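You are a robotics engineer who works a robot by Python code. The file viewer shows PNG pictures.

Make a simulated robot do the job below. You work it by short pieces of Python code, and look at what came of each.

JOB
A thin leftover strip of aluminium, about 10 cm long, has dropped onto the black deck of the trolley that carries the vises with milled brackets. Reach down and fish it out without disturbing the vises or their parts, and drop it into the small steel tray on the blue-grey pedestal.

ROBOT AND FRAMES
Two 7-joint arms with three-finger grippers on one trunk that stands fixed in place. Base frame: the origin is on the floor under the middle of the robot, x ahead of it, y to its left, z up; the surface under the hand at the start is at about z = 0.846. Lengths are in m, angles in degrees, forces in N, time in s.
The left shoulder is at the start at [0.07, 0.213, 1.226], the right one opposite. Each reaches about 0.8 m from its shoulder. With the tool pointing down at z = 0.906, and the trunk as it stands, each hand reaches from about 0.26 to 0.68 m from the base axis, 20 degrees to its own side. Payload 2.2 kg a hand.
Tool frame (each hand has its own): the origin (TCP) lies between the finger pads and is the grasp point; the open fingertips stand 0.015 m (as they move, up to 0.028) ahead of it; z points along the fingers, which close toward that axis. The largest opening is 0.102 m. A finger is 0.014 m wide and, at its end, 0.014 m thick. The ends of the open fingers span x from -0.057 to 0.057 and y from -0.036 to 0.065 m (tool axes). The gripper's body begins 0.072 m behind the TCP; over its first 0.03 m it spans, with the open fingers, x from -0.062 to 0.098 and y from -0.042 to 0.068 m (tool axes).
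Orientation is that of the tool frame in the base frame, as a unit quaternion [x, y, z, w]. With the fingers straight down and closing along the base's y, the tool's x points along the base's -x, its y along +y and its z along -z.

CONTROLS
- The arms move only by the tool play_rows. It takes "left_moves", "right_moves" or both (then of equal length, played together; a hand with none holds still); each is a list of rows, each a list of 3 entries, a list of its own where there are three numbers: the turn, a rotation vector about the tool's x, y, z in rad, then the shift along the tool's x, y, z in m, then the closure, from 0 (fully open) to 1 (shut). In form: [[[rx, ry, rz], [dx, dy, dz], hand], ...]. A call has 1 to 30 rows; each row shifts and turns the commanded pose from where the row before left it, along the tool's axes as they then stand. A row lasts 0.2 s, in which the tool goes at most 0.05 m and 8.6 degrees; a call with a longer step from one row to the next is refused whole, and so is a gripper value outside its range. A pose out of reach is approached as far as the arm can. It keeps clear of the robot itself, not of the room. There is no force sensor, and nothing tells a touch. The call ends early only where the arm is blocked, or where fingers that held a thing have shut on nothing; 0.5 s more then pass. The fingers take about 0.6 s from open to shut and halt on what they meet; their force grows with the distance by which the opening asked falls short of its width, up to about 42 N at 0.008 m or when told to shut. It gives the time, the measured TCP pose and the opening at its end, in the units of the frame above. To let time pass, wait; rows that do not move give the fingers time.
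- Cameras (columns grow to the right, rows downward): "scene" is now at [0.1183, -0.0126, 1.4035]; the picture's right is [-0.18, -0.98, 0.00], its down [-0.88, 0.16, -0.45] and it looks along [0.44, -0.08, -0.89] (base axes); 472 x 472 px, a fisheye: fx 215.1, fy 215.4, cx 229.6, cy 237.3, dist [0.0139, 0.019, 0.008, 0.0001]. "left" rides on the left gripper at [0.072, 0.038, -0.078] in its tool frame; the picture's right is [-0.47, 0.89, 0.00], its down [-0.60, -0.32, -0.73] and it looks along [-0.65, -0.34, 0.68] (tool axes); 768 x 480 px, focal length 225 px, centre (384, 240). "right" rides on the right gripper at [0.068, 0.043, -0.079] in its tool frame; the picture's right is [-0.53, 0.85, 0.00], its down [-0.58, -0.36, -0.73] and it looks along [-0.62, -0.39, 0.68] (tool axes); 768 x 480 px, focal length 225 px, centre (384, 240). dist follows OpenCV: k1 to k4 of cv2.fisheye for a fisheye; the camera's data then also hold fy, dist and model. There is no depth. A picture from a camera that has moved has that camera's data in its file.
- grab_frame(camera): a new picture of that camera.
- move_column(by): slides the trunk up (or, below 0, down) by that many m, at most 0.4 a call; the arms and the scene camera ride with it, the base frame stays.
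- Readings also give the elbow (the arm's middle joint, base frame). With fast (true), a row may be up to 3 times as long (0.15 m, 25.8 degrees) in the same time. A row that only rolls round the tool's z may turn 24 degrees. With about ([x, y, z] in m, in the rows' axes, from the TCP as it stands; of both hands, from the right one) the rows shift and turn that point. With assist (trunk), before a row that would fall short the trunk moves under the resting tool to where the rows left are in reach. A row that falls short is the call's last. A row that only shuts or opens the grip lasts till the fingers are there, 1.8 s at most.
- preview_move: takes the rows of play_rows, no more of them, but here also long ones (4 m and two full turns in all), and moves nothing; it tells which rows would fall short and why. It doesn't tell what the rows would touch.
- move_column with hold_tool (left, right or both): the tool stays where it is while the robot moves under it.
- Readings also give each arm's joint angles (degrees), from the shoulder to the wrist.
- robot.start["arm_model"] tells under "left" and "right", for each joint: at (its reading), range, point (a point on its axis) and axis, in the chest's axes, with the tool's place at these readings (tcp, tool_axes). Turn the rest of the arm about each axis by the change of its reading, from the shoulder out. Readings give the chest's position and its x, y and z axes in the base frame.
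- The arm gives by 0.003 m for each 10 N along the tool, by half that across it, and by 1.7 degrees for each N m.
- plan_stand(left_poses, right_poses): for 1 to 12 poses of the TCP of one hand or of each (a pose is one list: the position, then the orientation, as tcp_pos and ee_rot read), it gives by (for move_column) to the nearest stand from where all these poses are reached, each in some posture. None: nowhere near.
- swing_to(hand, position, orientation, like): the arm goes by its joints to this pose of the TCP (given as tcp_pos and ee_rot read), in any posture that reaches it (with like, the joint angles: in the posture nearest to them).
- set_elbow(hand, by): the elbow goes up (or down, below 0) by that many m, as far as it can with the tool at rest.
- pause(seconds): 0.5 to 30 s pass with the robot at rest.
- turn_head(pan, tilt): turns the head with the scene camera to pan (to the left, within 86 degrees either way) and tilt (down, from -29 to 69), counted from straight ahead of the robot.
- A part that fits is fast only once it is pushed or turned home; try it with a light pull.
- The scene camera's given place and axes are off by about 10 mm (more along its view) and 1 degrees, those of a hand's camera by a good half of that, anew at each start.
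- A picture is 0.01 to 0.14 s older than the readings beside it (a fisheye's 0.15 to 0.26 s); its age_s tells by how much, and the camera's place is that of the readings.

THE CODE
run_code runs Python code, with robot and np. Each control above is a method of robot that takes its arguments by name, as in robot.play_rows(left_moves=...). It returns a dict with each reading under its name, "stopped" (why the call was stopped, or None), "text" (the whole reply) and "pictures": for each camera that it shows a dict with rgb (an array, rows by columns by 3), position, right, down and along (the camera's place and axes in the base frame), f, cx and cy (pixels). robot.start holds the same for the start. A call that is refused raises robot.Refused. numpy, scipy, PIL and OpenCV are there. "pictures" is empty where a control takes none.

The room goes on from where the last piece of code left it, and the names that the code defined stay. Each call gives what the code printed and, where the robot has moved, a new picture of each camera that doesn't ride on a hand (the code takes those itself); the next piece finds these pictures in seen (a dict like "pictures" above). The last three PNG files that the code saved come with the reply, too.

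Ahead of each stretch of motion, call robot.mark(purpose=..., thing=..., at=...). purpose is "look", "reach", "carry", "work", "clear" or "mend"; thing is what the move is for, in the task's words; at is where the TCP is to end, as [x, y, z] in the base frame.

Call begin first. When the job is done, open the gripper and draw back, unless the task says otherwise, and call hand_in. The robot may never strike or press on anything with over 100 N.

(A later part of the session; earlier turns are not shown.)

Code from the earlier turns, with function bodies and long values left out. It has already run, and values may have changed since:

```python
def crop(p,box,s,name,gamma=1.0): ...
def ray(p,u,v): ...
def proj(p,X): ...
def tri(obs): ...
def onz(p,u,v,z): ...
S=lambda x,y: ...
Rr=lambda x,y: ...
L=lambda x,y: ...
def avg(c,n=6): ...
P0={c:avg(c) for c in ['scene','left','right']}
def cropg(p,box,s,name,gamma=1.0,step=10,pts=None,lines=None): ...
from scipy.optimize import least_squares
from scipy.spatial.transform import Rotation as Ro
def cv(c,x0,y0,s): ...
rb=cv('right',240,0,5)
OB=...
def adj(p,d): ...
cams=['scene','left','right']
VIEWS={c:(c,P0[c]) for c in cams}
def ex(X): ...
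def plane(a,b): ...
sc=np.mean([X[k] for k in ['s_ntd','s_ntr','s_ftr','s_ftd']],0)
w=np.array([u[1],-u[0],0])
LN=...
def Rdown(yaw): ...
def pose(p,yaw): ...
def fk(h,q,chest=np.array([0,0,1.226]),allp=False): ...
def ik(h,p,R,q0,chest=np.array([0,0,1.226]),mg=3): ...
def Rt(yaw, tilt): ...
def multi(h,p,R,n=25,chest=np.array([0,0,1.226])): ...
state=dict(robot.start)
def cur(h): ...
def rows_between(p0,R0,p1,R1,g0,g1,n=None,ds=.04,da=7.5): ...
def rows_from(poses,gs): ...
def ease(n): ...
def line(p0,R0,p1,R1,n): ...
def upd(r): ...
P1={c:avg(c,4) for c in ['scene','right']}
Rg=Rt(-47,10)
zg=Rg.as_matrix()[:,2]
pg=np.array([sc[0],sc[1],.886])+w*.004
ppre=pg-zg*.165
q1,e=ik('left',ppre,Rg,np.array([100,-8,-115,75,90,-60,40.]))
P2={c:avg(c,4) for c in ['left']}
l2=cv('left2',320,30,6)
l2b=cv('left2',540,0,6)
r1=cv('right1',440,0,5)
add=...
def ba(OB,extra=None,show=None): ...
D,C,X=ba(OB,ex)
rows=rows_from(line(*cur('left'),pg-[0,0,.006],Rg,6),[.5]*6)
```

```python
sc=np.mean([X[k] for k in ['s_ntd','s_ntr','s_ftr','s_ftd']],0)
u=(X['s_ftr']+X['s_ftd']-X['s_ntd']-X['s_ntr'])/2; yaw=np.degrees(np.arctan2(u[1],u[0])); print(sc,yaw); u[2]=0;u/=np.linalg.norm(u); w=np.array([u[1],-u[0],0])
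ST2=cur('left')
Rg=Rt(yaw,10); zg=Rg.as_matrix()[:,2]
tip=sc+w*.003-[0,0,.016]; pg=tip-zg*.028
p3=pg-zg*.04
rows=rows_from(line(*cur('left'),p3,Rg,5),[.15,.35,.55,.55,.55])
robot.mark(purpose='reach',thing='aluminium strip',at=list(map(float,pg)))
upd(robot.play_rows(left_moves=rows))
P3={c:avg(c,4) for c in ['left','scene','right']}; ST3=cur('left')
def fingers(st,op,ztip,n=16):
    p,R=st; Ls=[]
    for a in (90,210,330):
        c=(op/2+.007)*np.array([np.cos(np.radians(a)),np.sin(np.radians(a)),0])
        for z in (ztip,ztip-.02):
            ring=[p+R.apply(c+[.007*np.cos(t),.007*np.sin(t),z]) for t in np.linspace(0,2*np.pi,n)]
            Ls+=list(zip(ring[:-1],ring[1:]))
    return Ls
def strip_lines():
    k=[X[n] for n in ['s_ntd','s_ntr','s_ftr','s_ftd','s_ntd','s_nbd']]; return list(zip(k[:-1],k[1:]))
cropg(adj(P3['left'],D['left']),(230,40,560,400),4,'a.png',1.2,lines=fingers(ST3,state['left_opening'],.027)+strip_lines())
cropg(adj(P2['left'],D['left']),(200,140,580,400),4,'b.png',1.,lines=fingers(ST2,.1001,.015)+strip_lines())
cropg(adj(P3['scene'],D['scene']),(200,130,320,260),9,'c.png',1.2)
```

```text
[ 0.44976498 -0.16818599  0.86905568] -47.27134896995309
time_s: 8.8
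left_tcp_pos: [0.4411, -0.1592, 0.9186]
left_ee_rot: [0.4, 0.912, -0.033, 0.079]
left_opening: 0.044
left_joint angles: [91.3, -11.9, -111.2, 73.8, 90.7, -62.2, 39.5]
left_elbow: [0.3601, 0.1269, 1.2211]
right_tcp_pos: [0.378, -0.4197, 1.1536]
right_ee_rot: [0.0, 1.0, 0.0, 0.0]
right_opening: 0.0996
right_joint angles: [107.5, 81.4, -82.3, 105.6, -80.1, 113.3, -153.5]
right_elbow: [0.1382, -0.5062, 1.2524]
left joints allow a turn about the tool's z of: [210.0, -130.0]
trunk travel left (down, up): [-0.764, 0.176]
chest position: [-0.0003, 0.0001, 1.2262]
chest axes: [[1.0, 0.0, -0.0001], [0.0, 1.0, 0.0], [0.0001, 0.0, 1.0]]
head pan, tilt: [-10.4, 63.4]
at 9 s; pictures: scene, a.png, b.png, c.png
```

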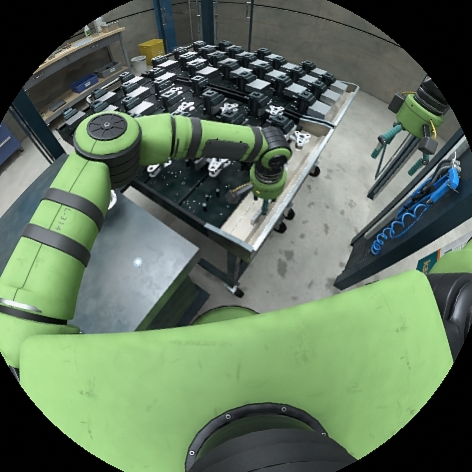

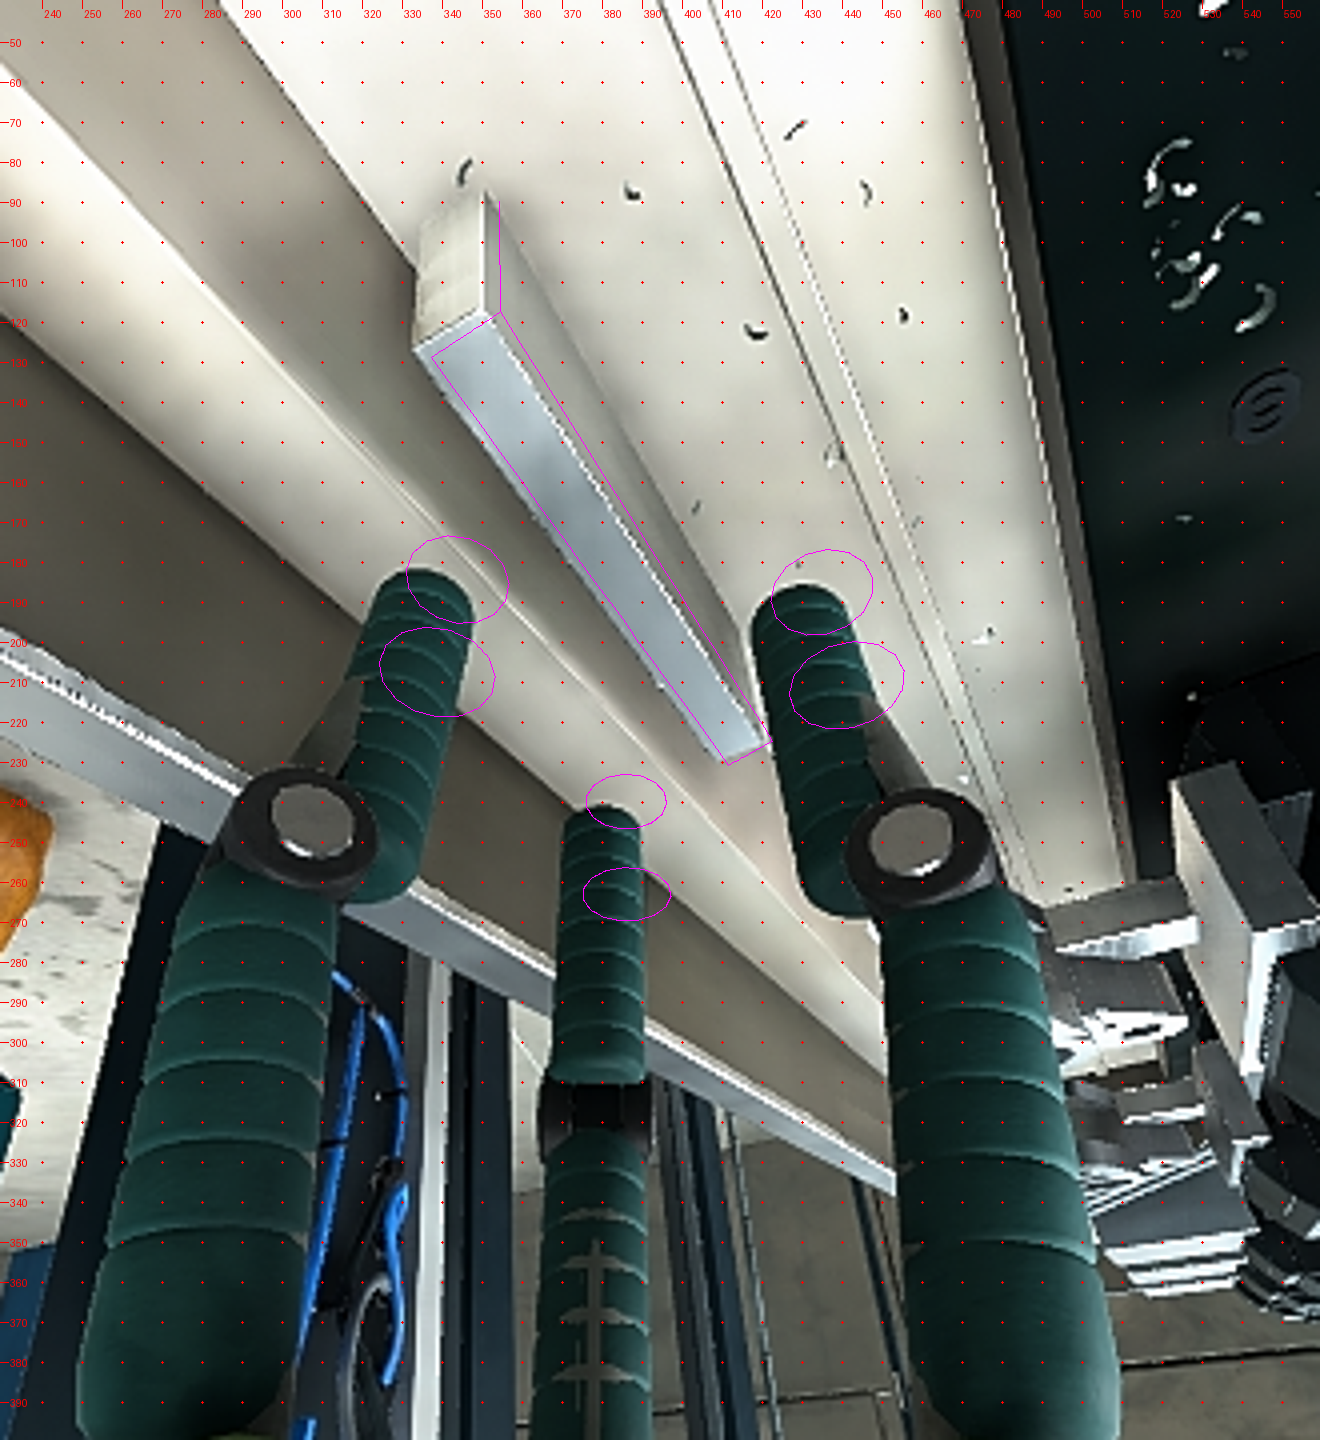

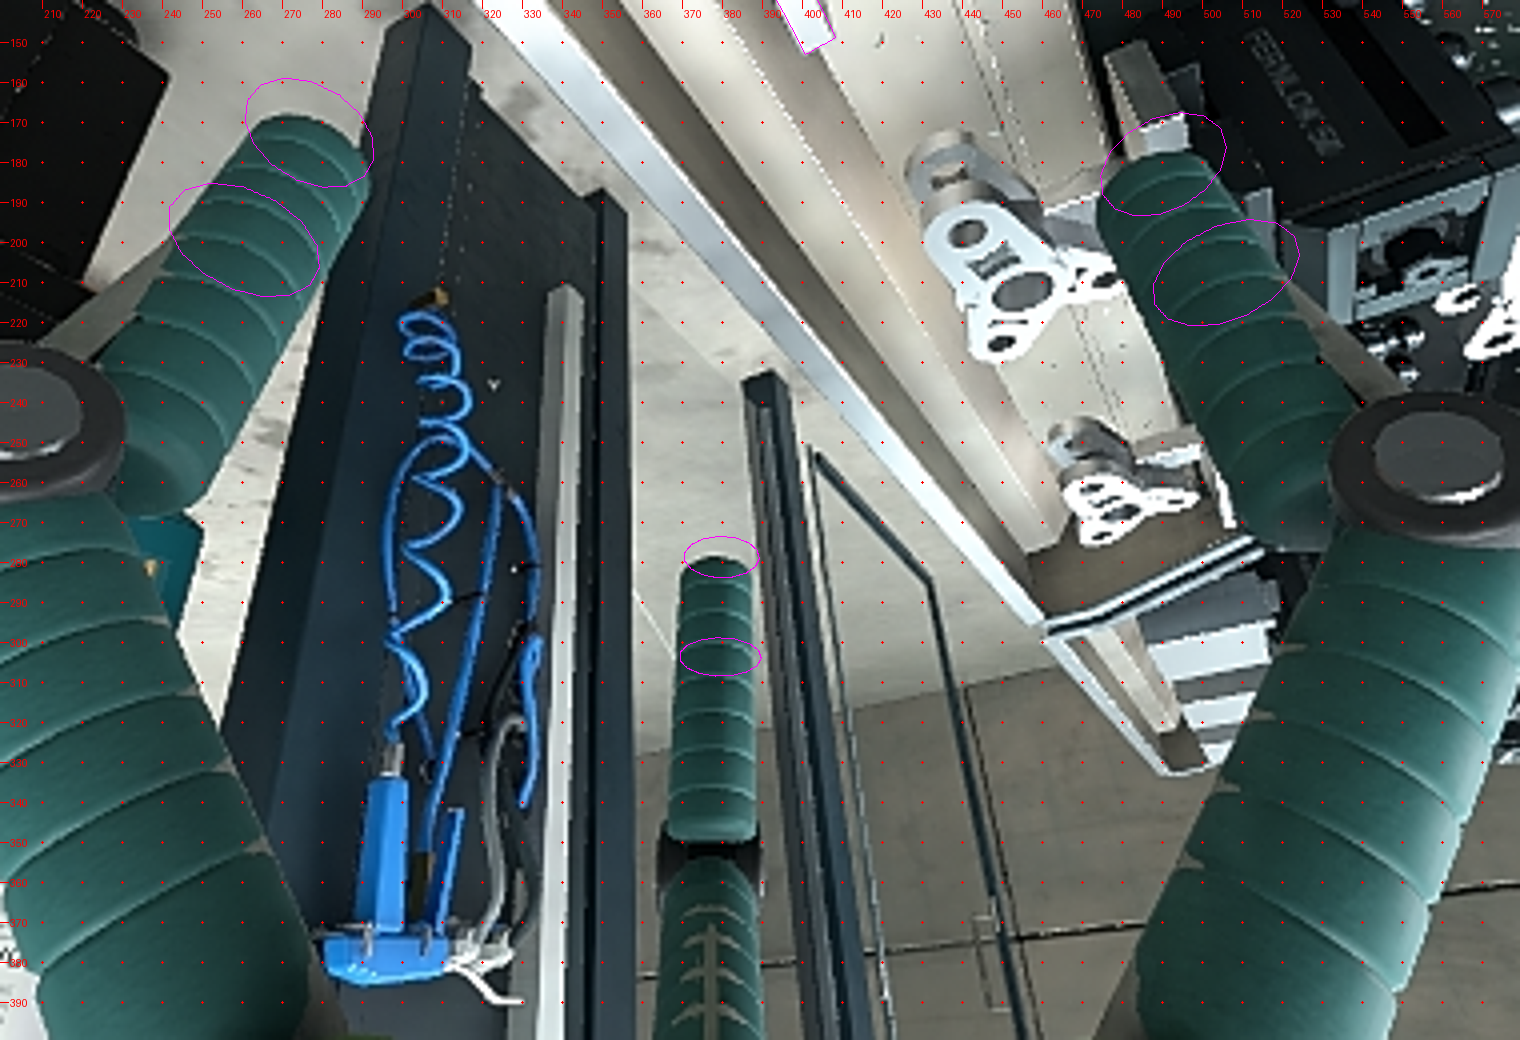

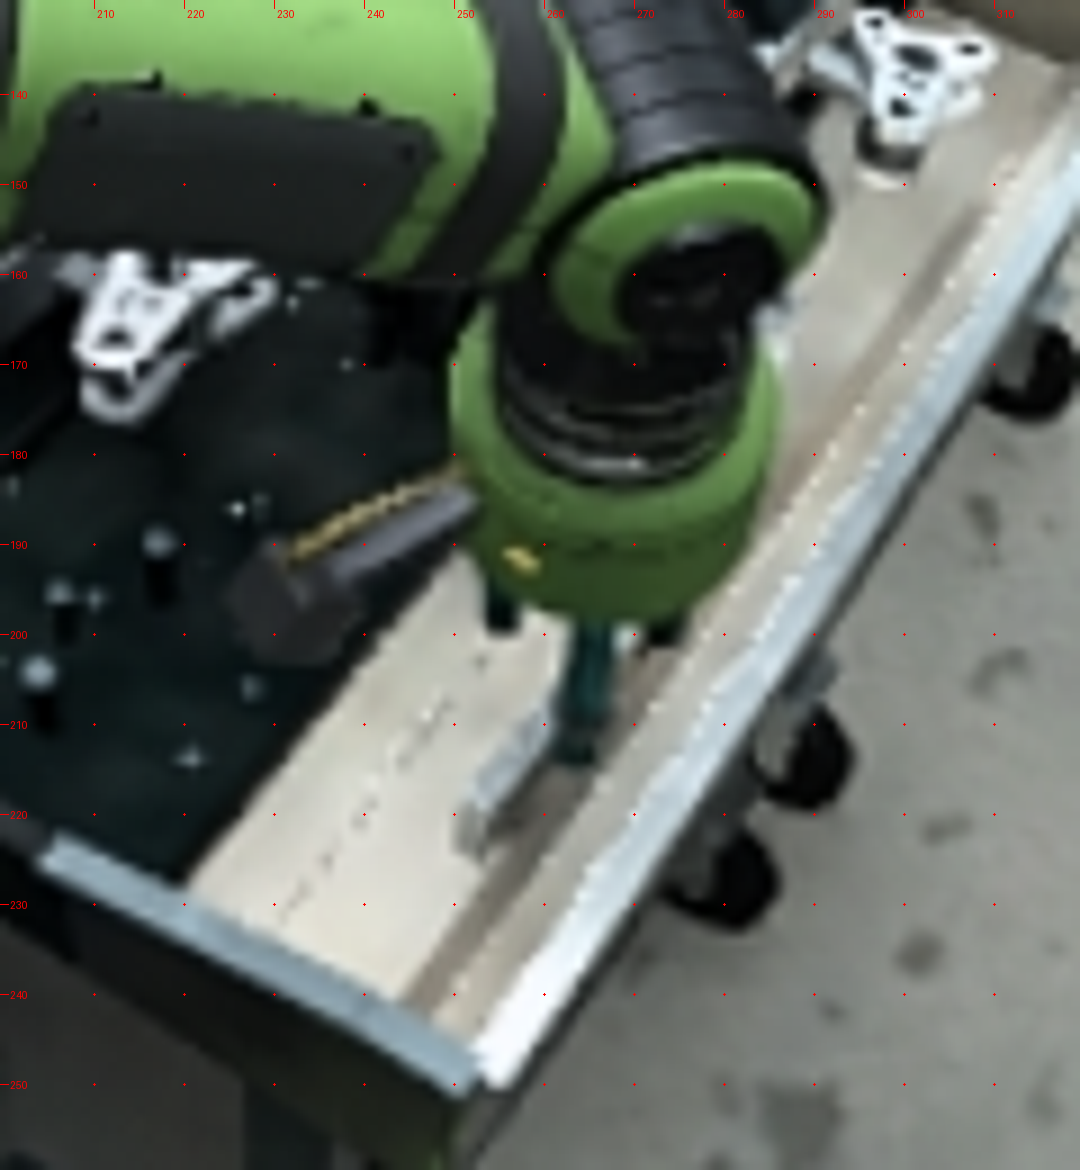

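```python
ST0=(np.array(robot.start['left_tcp_pos']),Ro.from_quat(robot.start['left_ee_rot']))
for st,p in ((ST0,P0['left']),(ST2,P2['left']),(ST3,P3['left'])):
    Ri=st[1].inv(); print(Ri.apply(p['position']-st[0]).round(4),[Ri.apply(p[k]).round(3) for k in ('right','down','along')])
print('cmd',p3, 'fk',fk('left',np.array(state['left_joint angles']))[0])
cropg(P3['left'],(310,60,470,260),8,'a.png',1.0)
cropg(P3['left'],(400,20,768,400),4,'b.png',0.8)
cropg(P3['right'],(500,0,700,130),7,'c.png',1.3)
```

```text
[ 0.072   0.0388 -0.0786] [array([-0.466,  0.885, -0.002]), array([-0.604, -0.32 , -0.73 ]), array([-0.646, -0.339,  0.684])]
[ 0.0714  0.0382 -0.0764] [array([-0.466,  0.885, -0.   ]), array([-0.602, -0.317, -0.733]), array([-0.649, -0.341,  0.68 ])]
[ 0.0725  0.0355 -0.0783] [array([-0.467,  0.884,  0.001]), array([-0.604, -0.318, -0.731]), array([-0.646, -0.342,  0.683])]
cmd [ 0.43954915 -0.16154765  0.92002261] fk [ 0.44041292 -0.15968813  0.91943609]
at 9 s; pictures: a.png, b.png, c.png
```

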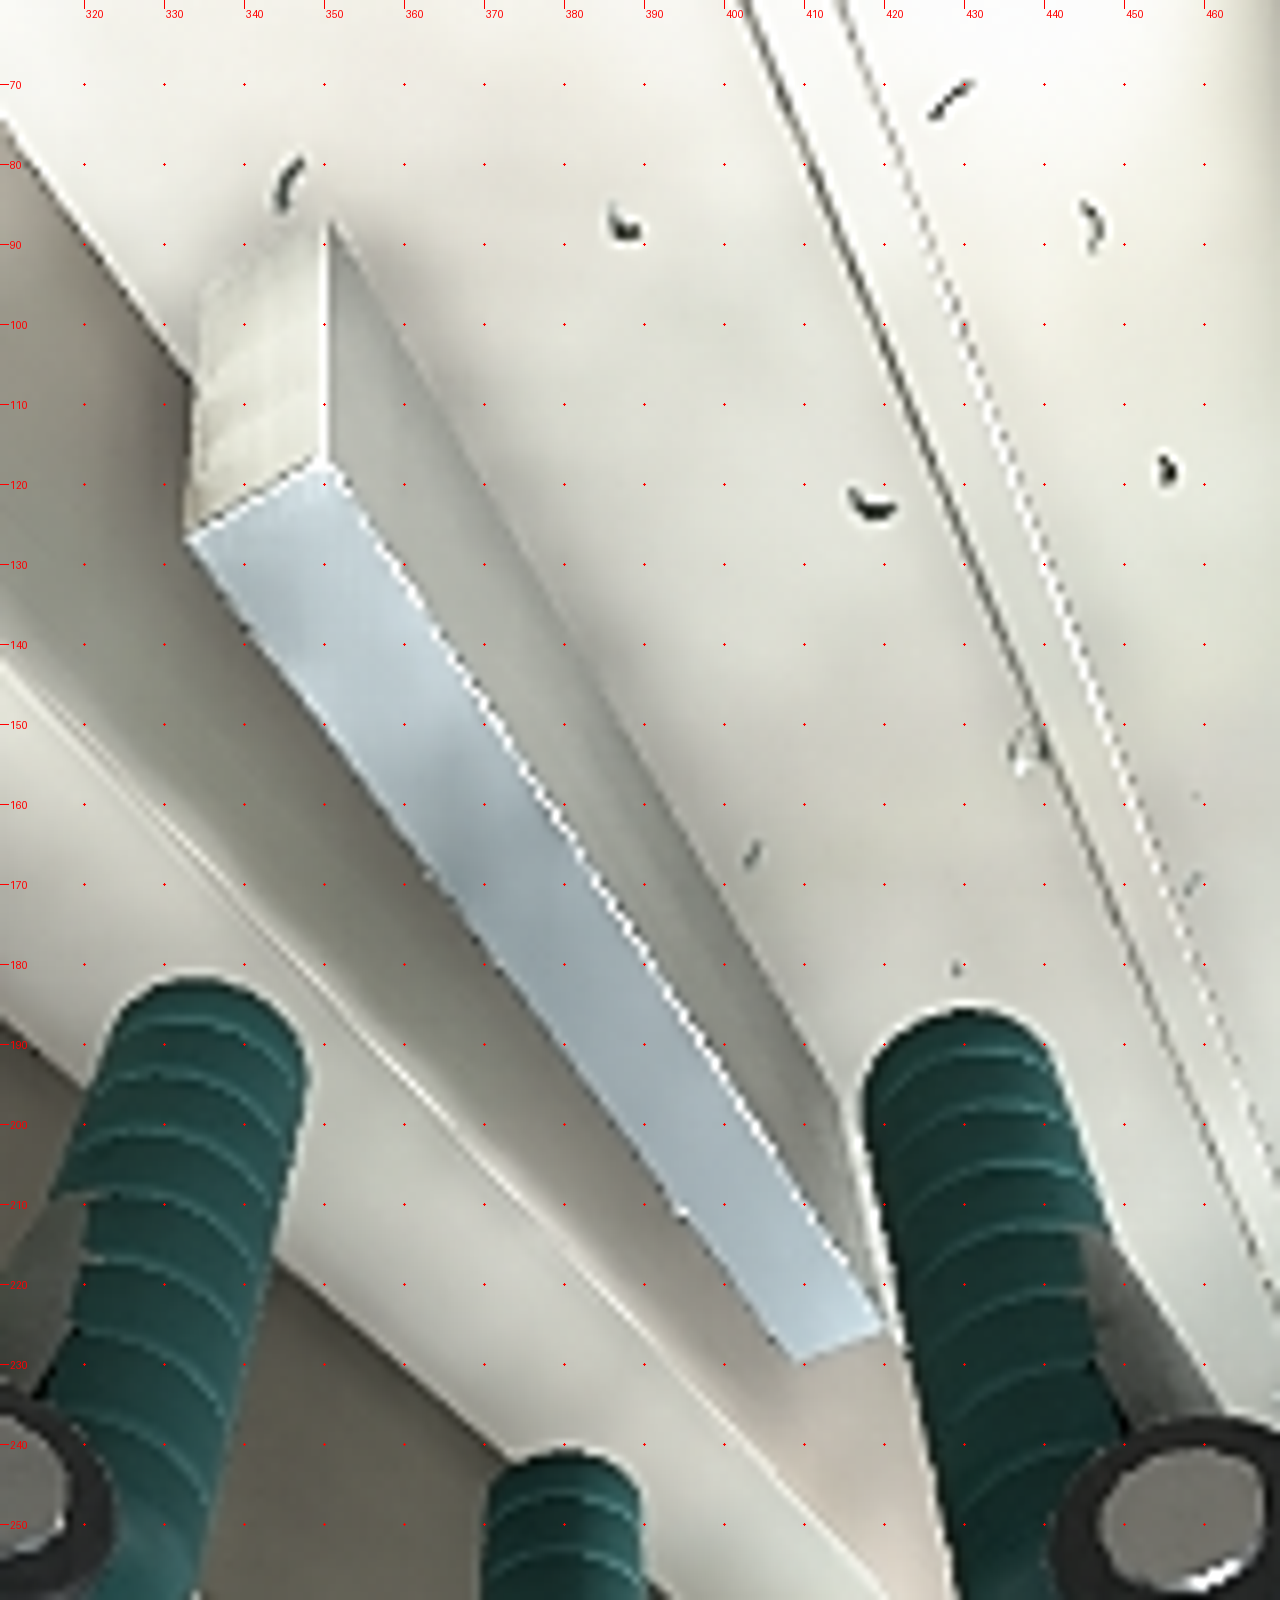

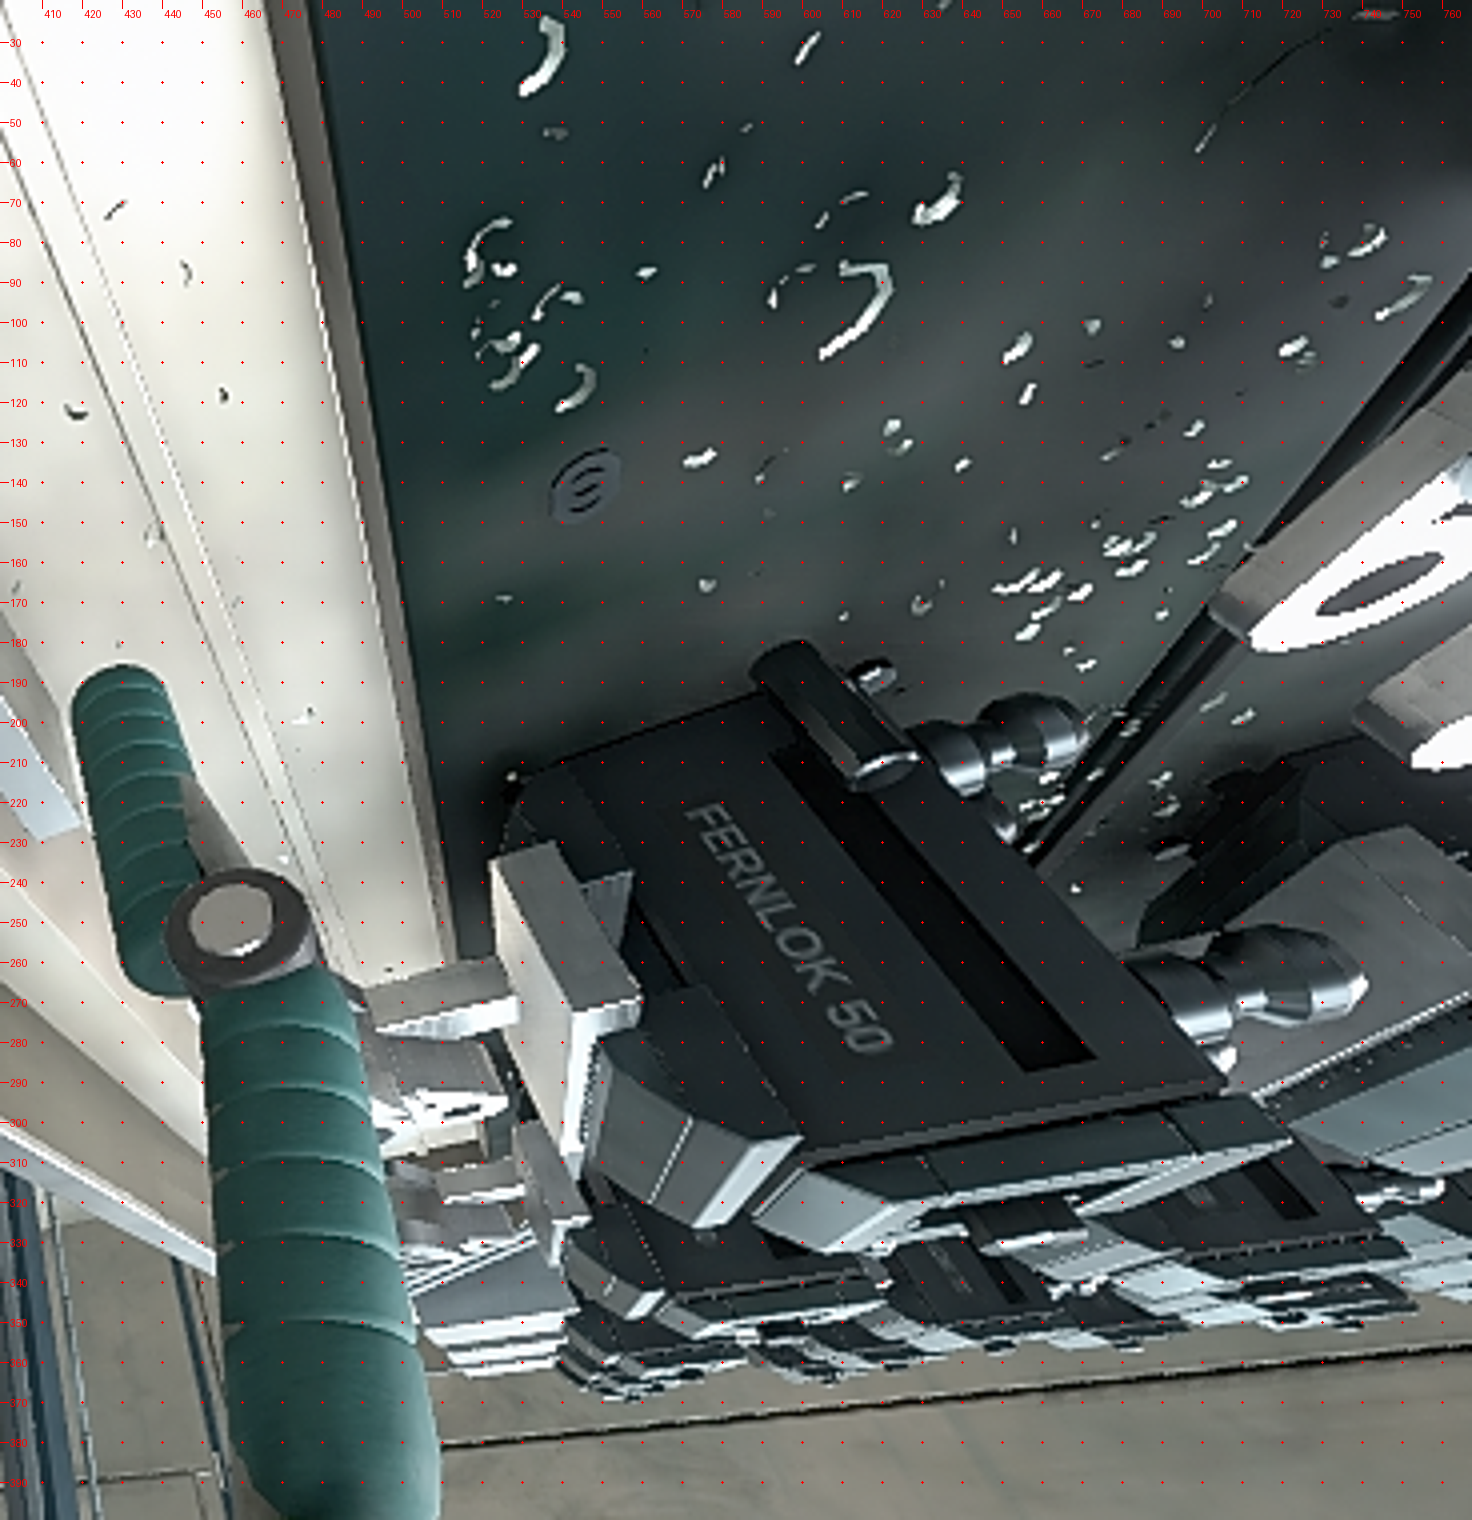

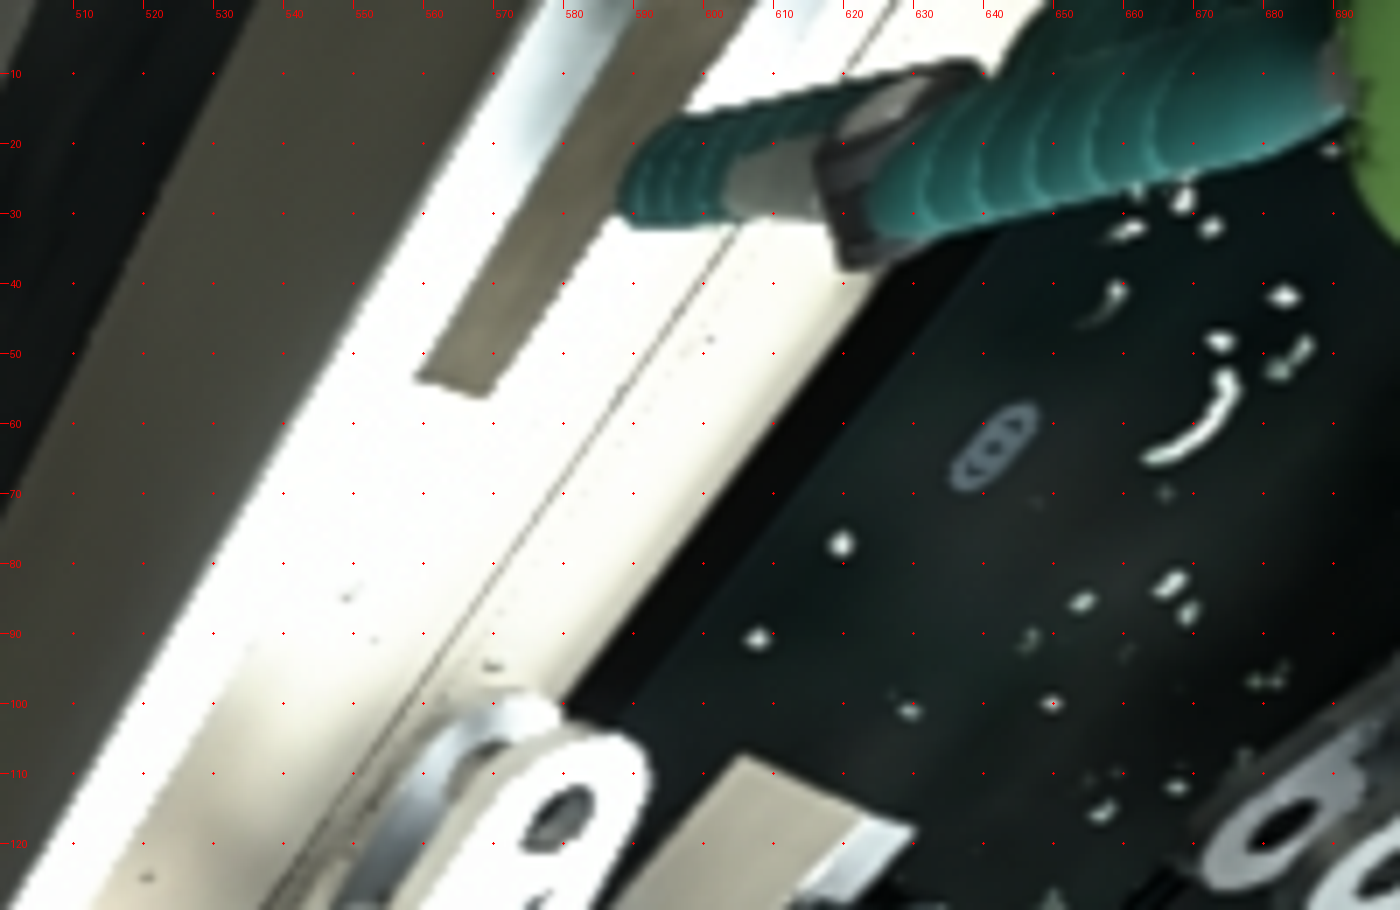

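```python
VIEWS['left3']=('left',P3['left'])
l3=cv('left3',310,60,8); l3b=cv('left3',400,20,4)
add={'s_ntd':[l3(329,456)],'s_ntr':[l3(184,538)],'s_nbd':[l3(330,218)],'s_ftr':[l3(795,1363)],'s_ftd':[l3(886,1325)],'mark':[l3b(585,485)],'B4':[l3b(1380,585)]}
for k,v in add.items(): OB[k]=OB[k]+v
OB['chip1']=[l3(623,229),l2(402,104),rb(513,542)]
OB['chip2']=[l3(873,509),l2(518,258),rb(527,642)]
OB['chip3']=[l3(288,183),l2(251,77),rb(454,472)]
OB['chip4']=[l3(752,855),l2(465,463),rb(452,702)]
D,C,X=ba(OB,ex,show=lambda n:n[0] in 'scmp')
sc=np.mean([X[k] for k in ['s_ntd','s_ntr','s_ftr','s_ftd']],0)
u=(X['s_ftr']+X['s_ftd']-X['s_ntd']-X['s_ntr'])/2; yaw=np.degrees(np.arctan2(u[1],u[0])); print(sc,yaw); u[2]=0;u/=np.linalg.norm(u); w=np.array([u[1],-u[0],0])
# camera in tool frame
CT={'position':np.array([.072,.0378,-.078]),'right':np.array([-.466,.885,0]),'down':np.array([-.6035,-.318,-.731]),'along':np.array([-.647,-.3405,.6825]),'f':225.,'cx':384.,'cy':240.}
l2c=cv('left2',200,140,4)
E=[(.044,330,[l3(105,1040),l3(55,1185),l3(305,1115),l3(200,1580)]),(.044,90,[l3(865,1130),l3(950,1580),l3(1062,1085),l3(1108,1225)]),(.044,210,[l3(483,1510),l3(478,1595),l3(641,1510),l3(643,1595)]),
(.1001,330,[l2c(240,145),l2c(165,255),l2c(360,225),l2c(215,480)]),(.1001,90,[l2c(1100,240),l2c(1205,500),l2c(1228,180),l2c(1280,275)]),(.1001,210,[l2c(679,590),l2c(668,820),l2c(754,590),l2c(757,820)])]
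def ff(x):
    c=adj(CT,x[:6]); r=[]
    for op,a,pts in E:
        ctr=(op/2+.007+x[7 if op<.05 else 8])*np.array([np.cos(np.radians(a)),np.sin(np.radians(a))])
        for _,uu,vv in pts:
            o,d=ray(c,uu,vv); n=np.array([-d[1],d[0]]);n/=np.linalg.norm(n); r.append((abs(n@(ctr-o[:2]))-x[6])/.0003)
    return np.r_[r,(x[:3]-D['left'][:3])/np.radians(.2),(x[3:6]-D['left'][3:])/.003,x[7:]/.001]
s=least_squares(ff,np.r_[D['left'],.007,0,0],x_scale='jac'); print(np.degrees(s.x[:3]).round(2),s.x[3:].round(4),s.fun.round(1))
ct=adj(CT,s.x[:6])
Mt=np.stack([ct[k] for k in('right','down','along')],1); Mw=np.stack([C['left3'][k] for k in('right','down','along')],1)
Rw=Mw@Mt.T; pw=C['left3']['position']-Rw@ct['position']; print('tool',pw.round(4),'reading',ST3[0], np.degrees((ST3[1].inv()*Ro.from_matrix(Rw)).as_rotvec()).round(2))
for k in ['s_ntd','s_ntr','s_ftd','s_ftr','s_nbd']: print(k,(Rw.T@(X[k]-pw)).round(4))
for op,a,pt in [(.044,330,l3(197,976)),(.044,90,l3(968,1007)),(.044,210,l3(565,1448)),(.1001,210,l2c(718,556))]:
    ctr=(op/2+.007)*np.array([np.cos(np.radians(a)),np.sin(np.radians(a))]); o,d=ray(ct,*pt[1:]); h=np.hypot(*d[:2]); t=(ctr-o[:2])@d[:2]/h**2; zc=o[2]+t*d[2]
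    print(op,a,'tip if round',round(zc-.007/h+.007,4),'if flat',round(zc-.007*d[2]/h,4))
# gutter lines, left3 against left0
l3c=cv('left3',230,40,4)
for k,a in {'step base':(l3c(218,0),l3c(415,270)),'step edge':(l3c(0,62),l3c(880,985)),'wall/step':(l3c(0,310),l3c(880,1078))}.items():
    n1,c1=plane(*a);n2,c2=plane(*LN[k][1]); out=[]
    for t in (-.03,0,.03):
        p=np.linalg.solve(np.array([n1,n2,u]),[c1,c2,u@sc+t]); out.append((round((p-sc)@w,4),round(p[2]-sc[2],4)))
    print(k,np.array(out).tolist())
```

```text
scene [-1.33  0.38 -0.38] [-0.006  -0.0004  0.0008]
left [ 0.18  0.17 -0.11] [ 0.0006 -0.0023 -0.002 ]
right [ 0.36 -0.16  0.07] [0.     0.0037 0.0074]
seam [ 0.3396 -0.0798  0.9064] [2.1 2.4 4. ] [0.0, 0.0]
ped [0.3832 0.0361 0.7941] [2.3 2.6 4.3] [0.1, 0.0]
s_ntd [ 0.419  -0.1276  0.8659] [2.3 2.5 4. ] [0.7, 1.4, 0.8, 0.3, 0.4]
s_ntr [ 0.4108 -0.1341  0.8675] [2.2 2.5 3.8] [0.9, 0.9, 0.3, 0.1, 0.7]
s_nbd [ 0.4193 -0.1276  0.8321] [2.3 2.5 4.2] [0.5, 0.3, 0.5, 0.4]
s_ftr [ 0.4816 -0.2106  0.8679] [2.4 2.7 3.8] [0.4, 0.5, 0.8, 0.2, 0.8]
s_ftd [ 0.4886 -0.2023  0.8684] [2.5 2.8 4. ] [0.5, 0.2, 0.3, 0.9]
mark [ 0.5488 -0.1224  0.8517] [2.7 2.7 3.9] [1.3, 0.7, 0.8, 3.8]
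chip1 [ 0.4416 -0.1247  0.8274] [2.5 2.8 5.6] [0.2, 0.4, 0.2]
chip2 [ 0.4667 -0.1379  0.8343] [2.5 2.8 4.7] [0.6, 0.8, 0.4]
chip3 [ 0.4165 -0.128   0.8263] [2.3 2.9 5.8] [0.4, 0.3, 0.5]
chip4 [ 0.4678 -0.1723  0.8357] [2.5 2.9 4.4] [0.3, 0.3, 0.3]
[ 0.45000901 -0.16864888  0.86743384] -47.12878479397762
[ 0.25  0.05 -0.3 ] [ 0.0014 -0.0034 -0.0032  0.0067  0.0004 -0.0012] [-0.8 -0.5  1.3 -1.5 -0.1 -2.1 -0.9 -0.   0.7  0.7 -0.7 -0.6 -0.1 -0.9
  1.9 -2.7 -0.   3.   2.8  0.2  0.3 -0.5  0.1  0.4  0.3 -0.6 -1.   0.3
 -0.4 -0.4  0.4 -1.2]
tool [ 0.4392 -0.1617  0.9202] reading [ 0.4411 -0.1592  0.9186] [-0.7  -0.42  0.22]
s_ntd [0.0478 0.0073 0.0466]
s_ntr [ 0.0483 -0.003   0.0448]
s_ftd [-0.053   0.0081  0.0623]
s_ftr [-0.0544 -0.0026  0.0629]
s_nbd [0.0537 0.007  0.0799]
0.044 330 tip if round 0.0273 if flat 0.0225
0.044 90 tip if round 0.0273 if flat 0.0225
0.044 210 tip if round 0.0274 if flat 0.0234
0.1001 210 tip if round 0.0157 if flat 0.0125
step base [[0.0104, -0.0373], [0.0101, -0.0392], [0.0099, -0.0411]]
step edge [[0.0268, -0.0151], [0.0253, -0.015], [0.0238, -0.015]]
wall/step [[0.055, -0.0164], [0.055, -0.0176], [0.0551, -0.0187]]
at 9 s; pictures: none, as the robot has not moved
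```

```python
names=list(OB); vs=list(VIEWS); nv=len(vs); o_=24+6*nv
sig={'scene':[np.radians(.7)]*3+[.007,.007,.012],'left':[np.radians(.45)]*3+[.004,.004,.006],'right':[np.radians(.45)]*3+[.004,.004,.006]}
sv=np.array([np.radians(.12)]*3+[.0012]*3)
def un(x):
    D={c:x[6*i:6*i+6] for i,c in enumerate(cams)}; K=dict(zip(cams,x[18:24].reshape(3,2))); E_=x[24:o_].reshape(-1,6)
    Cc={}
    for k,e in zip(vs,E_):
        c=VIEWS[k][0]; q=adj(VIEWS[k][1],D[c]+e); q['f']=q['f']*(1+K[c][0]); q['k1']=K[c][1]
        if 'fy' in q: q['fy']=q['fy']*(1+K[c][0])
        Cc[k]=q
    return D,K,E_,Cc,dict(zip(names,x[o_:].reshape(-1,3)))
def pj(q,Xi):
    c=np.array([q['cx'],q['cy']]); d=proj(q,Xi)[0]-c; return c+d*(1+q['k1']*(d@d)/q['f']**2)
def f(x):
    D,K,E_,Cc,Xx=un(x); r=[]
    for n in names:
        for c,a,b in OB[n]: r+=list((pj(Cc[c],Xx[n])-[a,b])/.45)
    for c in cams: r+=list(D[c]/sig[c])+list(K[c]/[.01,.01])
    return np.array(r+list((E_/sv).ravel())+ex(Xx))
s2=least_squares(f,np.r_[np.zeros(o_),np.array([X[n] for n in names]).ravel()],loss='soft_l1',f_scale=2,x_scale='jac')
D2,K2,E2,C2,X2=un(s2.x); print(K2,{c:np.r_[np.degrees(D2[c][:3]),D2[c][3:]*1000].round(2) for c in cams},(E2[:,3:]*1000).round(1))
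Mw=np.stack([C2['left3'][k] for k in('right','down','along')],1); Rw=Mw@Mt.T; pw=C2['left3']['position']-Rw@ct['position']; print(pw)
for k in ['s_ntd','s_ntr','s_ftd','s_ftr','s_nbd','mark','ped','washer']: print(k,X2[k].round(4),(Rw.T@(X2[k]-pw)).round(4),[round(float(np.linalg.norm(pj(C2[c],X2[k])-[a,b])),1) for c,a,b in OB[k]])
q=dict(C2['right1']); q['rgb']=P3['right']['rgb']; q['cx']+=.9; q['cy']-=1.2
Xs=X; X=X2
cropg(q,(520,0,680,80),8,'c.png',1.3,lines=fingers((pw,Ro.from_matrix(Rw)),.044,.027)+strip_lines())
```

```text
{'scene': array([4.28558628e-05, 1.20543705e-03]), 'left': array([-0.00836915, -0.01302288]), 'right': array([0.005846  , 0.00281446])} {'scene': array([-1.26,  0.18, -0.38, -4.4 ,  1.46, -2.03]), 'left': array([ 0.29,  0.53, -0.01, -1.89, -1.72,  0.4 ]), 'right': array([ 0.46,  0.03,  0.15, -1.49,  3.85,  2.32])} [[-0.1  0.  -0. ]
 [ 0.2  0.4 -0.2]
 [ 0.2  1.  -0.2]
 [-0.1 -1.8  3.1]
 [-0.3 -0.6  0.3]
 [-0.3  1.  -2.3]]
[ 0.43750572 -0.16331281  0.91991229]
s_ntd [ 0.4173 -0.1274  0.8674] [0.049  0.0081 0.0446] [1.1, 1.3, 0.8, 0.5, 0.4]
s_ntr [ 0.4092 -0.1337  0.8692] [ 0.0495 -0.0021  0.0425] [0.8, 0.6, 0.3, 0.4, 0.6]
s_ftd [ 0.4865 -0.2015  0.87  ] [-0.0513  0.009   0.0604] [0.5, 0.3, 0.2, 0.9]
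s_ftr [ 0.4794 -0.2094  0.8698] [-0.0522 -0.0016  0.0605] [0.6, 0.5, 0.6, 0.3, 0.8]
s_nbd [ 0.4177 -0.1269  0.8338] [0.0552 0.0079 0.0777] [0.7, 0.3, 0.7, 0.4]
mark [ 0.5464 -0.1215  0.8541] [-0.0299  0.1067  0.0752] [1.6, 0.8, 0.6, 4.4]
ped [0.3814 0.0374 0.796 ] [0.2054 0.0913 0.0908] [0.2, 0.1]
washer [0.3679 0.2374 0.7975] [0.3596 0.2167 0.0643] [0.1, 0.1]
at 9 s; pictures: c.png
```

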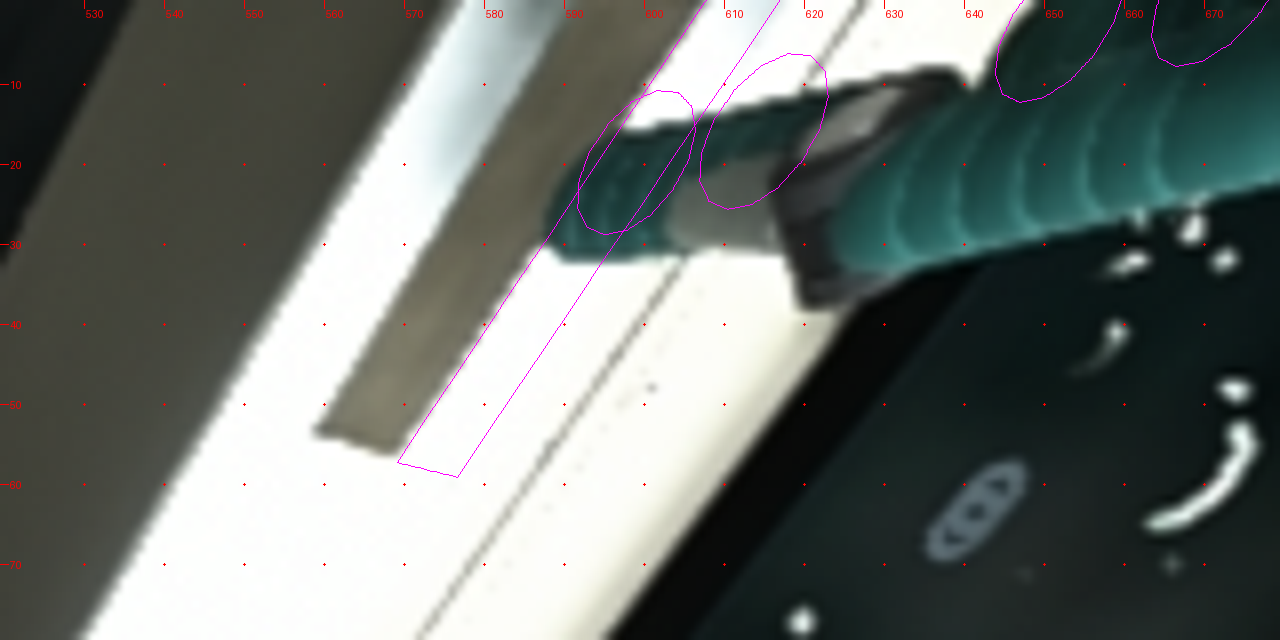

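```python
pg=p3+zg*.040
robot.mark(purpose='reach',thing='aluminium strip',at=list(map(float,pg)))
rows=[[[0,0,0],[0,-.0005,.016],.55],[[0,0,0],[0,0,.014],.60],[[0,0,0],[0,0,.007],.65],[[0,0,0],[0,0,.003],.65]]
upd(robot.play_rows(left_moves=rows))
P4={c:avg(c,2) for c in ['left','right']}
cropg(P4['left'],(250,100,530,380),5,'a.png',1.0)
cropg(P4['right'],(520,0,680,80),8,'c.png',1.3)
print(pg)
```

```text
time_s: 10.2
left_tcp_pos: [0.4437, -0.163, 0.8839]
left_ee_rot: [0.401, 0.912, -0.032, 0.076]
left_opening: 0.0337
left_joint angles: [86.2, -14.1, -113.0, 67.6, 88.9, -60.6, 36.7]
left_elbow: [0.355, 0.1157, 1.1988]
right_tcp_pos: [0.378, -0.4191, 1.1518]
right_ee_rot: [0.0, 1.0, 0.0, 0.0]
right_opening: 0.0996
right_joint angles: [107.5, 81.4, -82.3, 105.7, -80.1, 113.2, -153.5]
right_elbow: [0.1382, -0.5062, 1.2524]
left joints allow a turn about the tool's z of: [210.0, -130.0]
trunk travel left (down, up): [-0.764, 0.176]
chest position: [-0.0008, 0.0008, 1.2266]
chest axes: [[1.0, 0.0, 0.0008], [0.0, 1.0, -0.001], [-0.0008, 0.001, 1.0]]
head pan, tilt: [-10.5, 63.4]
[ 0.44426215 -0.16664996  0.8806303 ]
at 10 s; pictures: scene, a.png, c.png
```

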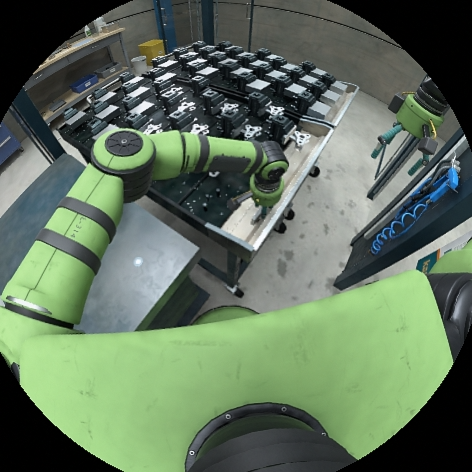

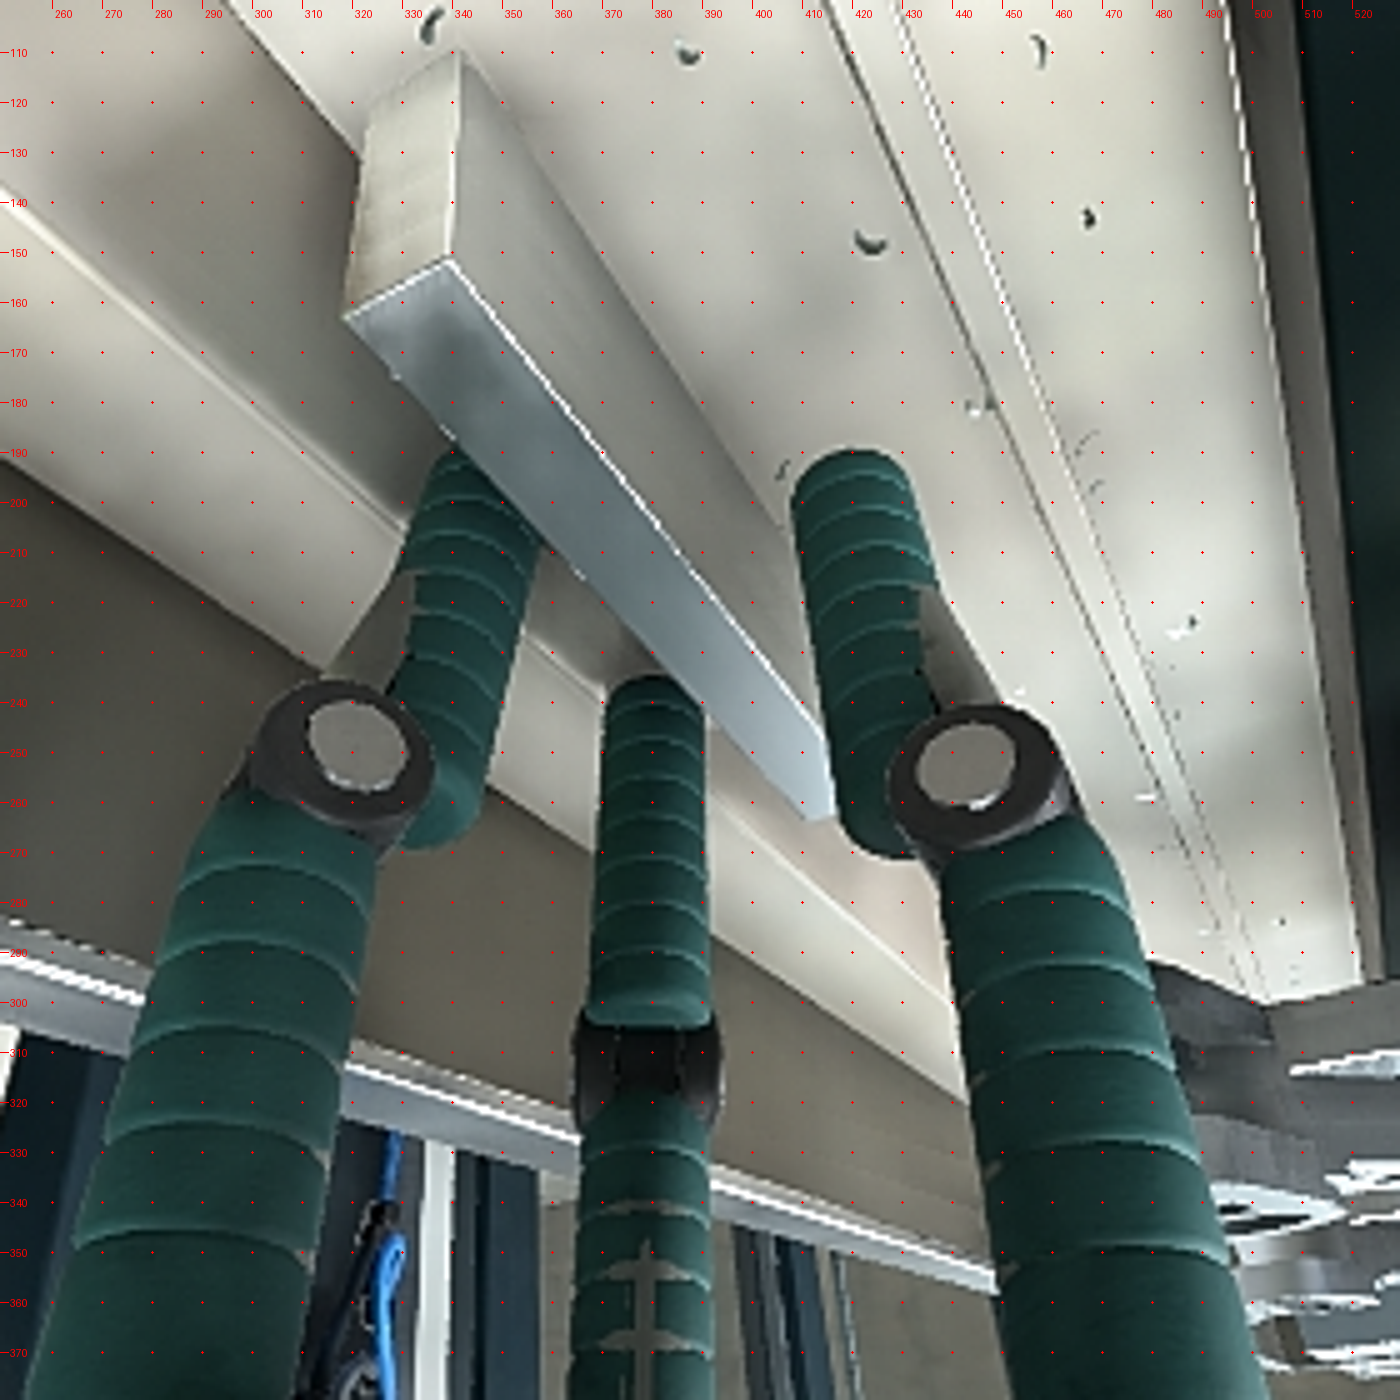

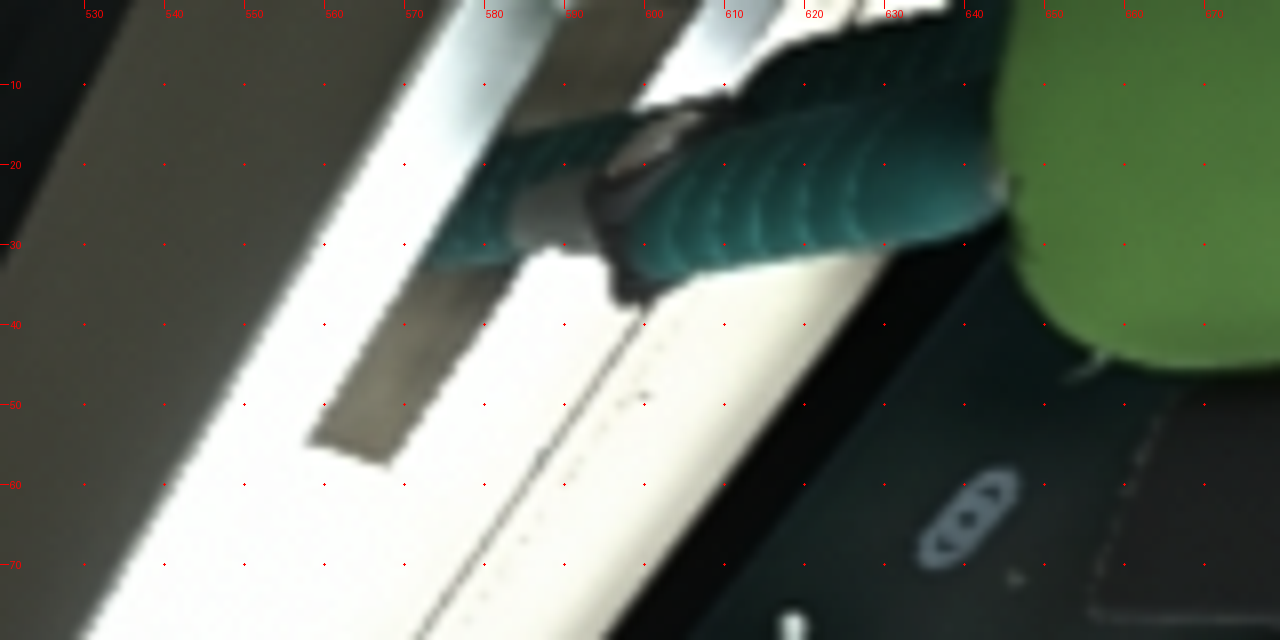

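```python
l4=cv('x',250,100,5)
def box_pts(L=.102,T=.0103,H=.031): return {'ntd':[L/2,T/2,0],'ntr':[L/2,-T/2,0],'nbd':[L/2,T/2,H],'ftr':[-L/2,-T/2,0],'ftd':[-L/2,T/2,0],'nbr':[L/2,-T/2,H]}
def pnp(ob,x0=[0,.17,0,0,.003,.012],rs=1.5):
    B=box_pts()
    def g(x):
        R=Ro.from_rotvec(x[:3]); return np.r_[np.concatenate([proj(ct,R.apply(B[k])+x[3:])[0]-v[1:] for k,v in ob.items()]),(x[:3]-x0[:3])/np.radians(rs)]
    s=least_squares(g,x0,x_scale='jac'); print(np.degrees(s.x[:3]).round(1),s.x[3:].round(4),s.fun.round(1)); return s.x
x4=pnp({'ntd':l4(450,256),'ntr':l4(342,318),'nbd':l4(461,50),'ftr':l4(808,822)})
if x4[5]<.018:
    robot.mark(purpose='reach',thing='aluminium strip',at=list(map(float,pg)))
    upd(robot.play_rows(left_moves=[[[0,0,0],[0,0,0],1.0]]))
    P5={c:avg(c,2) for c in ['left','right']}
    cropg(P5['left'],(250,100,530,380),5,'a.png',1.0)
```

```text
[-0.  10.3  0.3] [-0.0012  0.0029  0.0138] [ 0.   0.3 -0.  -0.4 -0.1  0.1  0.1  0.1 -0.   0.4  0.2]
time_s: 10.7
left_tcp_pos: [0.4439, -0.1639, 0.8825]
left_ee_rot: [0.402, 0.912, -0.03, 0.079]
left_opening: 0.016
left_joint angles: [86.1, -14.3, -113.4, 67.9, 88.2, -60.2, 37.5]
left_elbow: [0.3556, 0.1121, 1.1969]
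right_tcp_pos: [0.3794, -0.4187, 1.1532]
right_ee_rot: [0.0, 1.0, 0.0, 0.0]
right_opening: 0.0996
right_joint angles: [107.5, 81.4, -82.3, 105.6, -80.1, 113.3, -153.5]
right_elbow: [0.1382, -0.5065, 1.2515]
left joints allow a turn about the tool's z of: [210.0, -130.0]
trunk travel left (down, up): [-0.764, 0.176]
chest position: [0.0002, -0.0009, 1.2254]
chest axes: [[1.0, 0.0, 0.0001], [0.0, 1.0, -0.0001], [-0.0001, 0.0001, 1.0]]
head pan, tilt: [-10.5, 63.4]
at 11 s; pictures: scene, a.png
```

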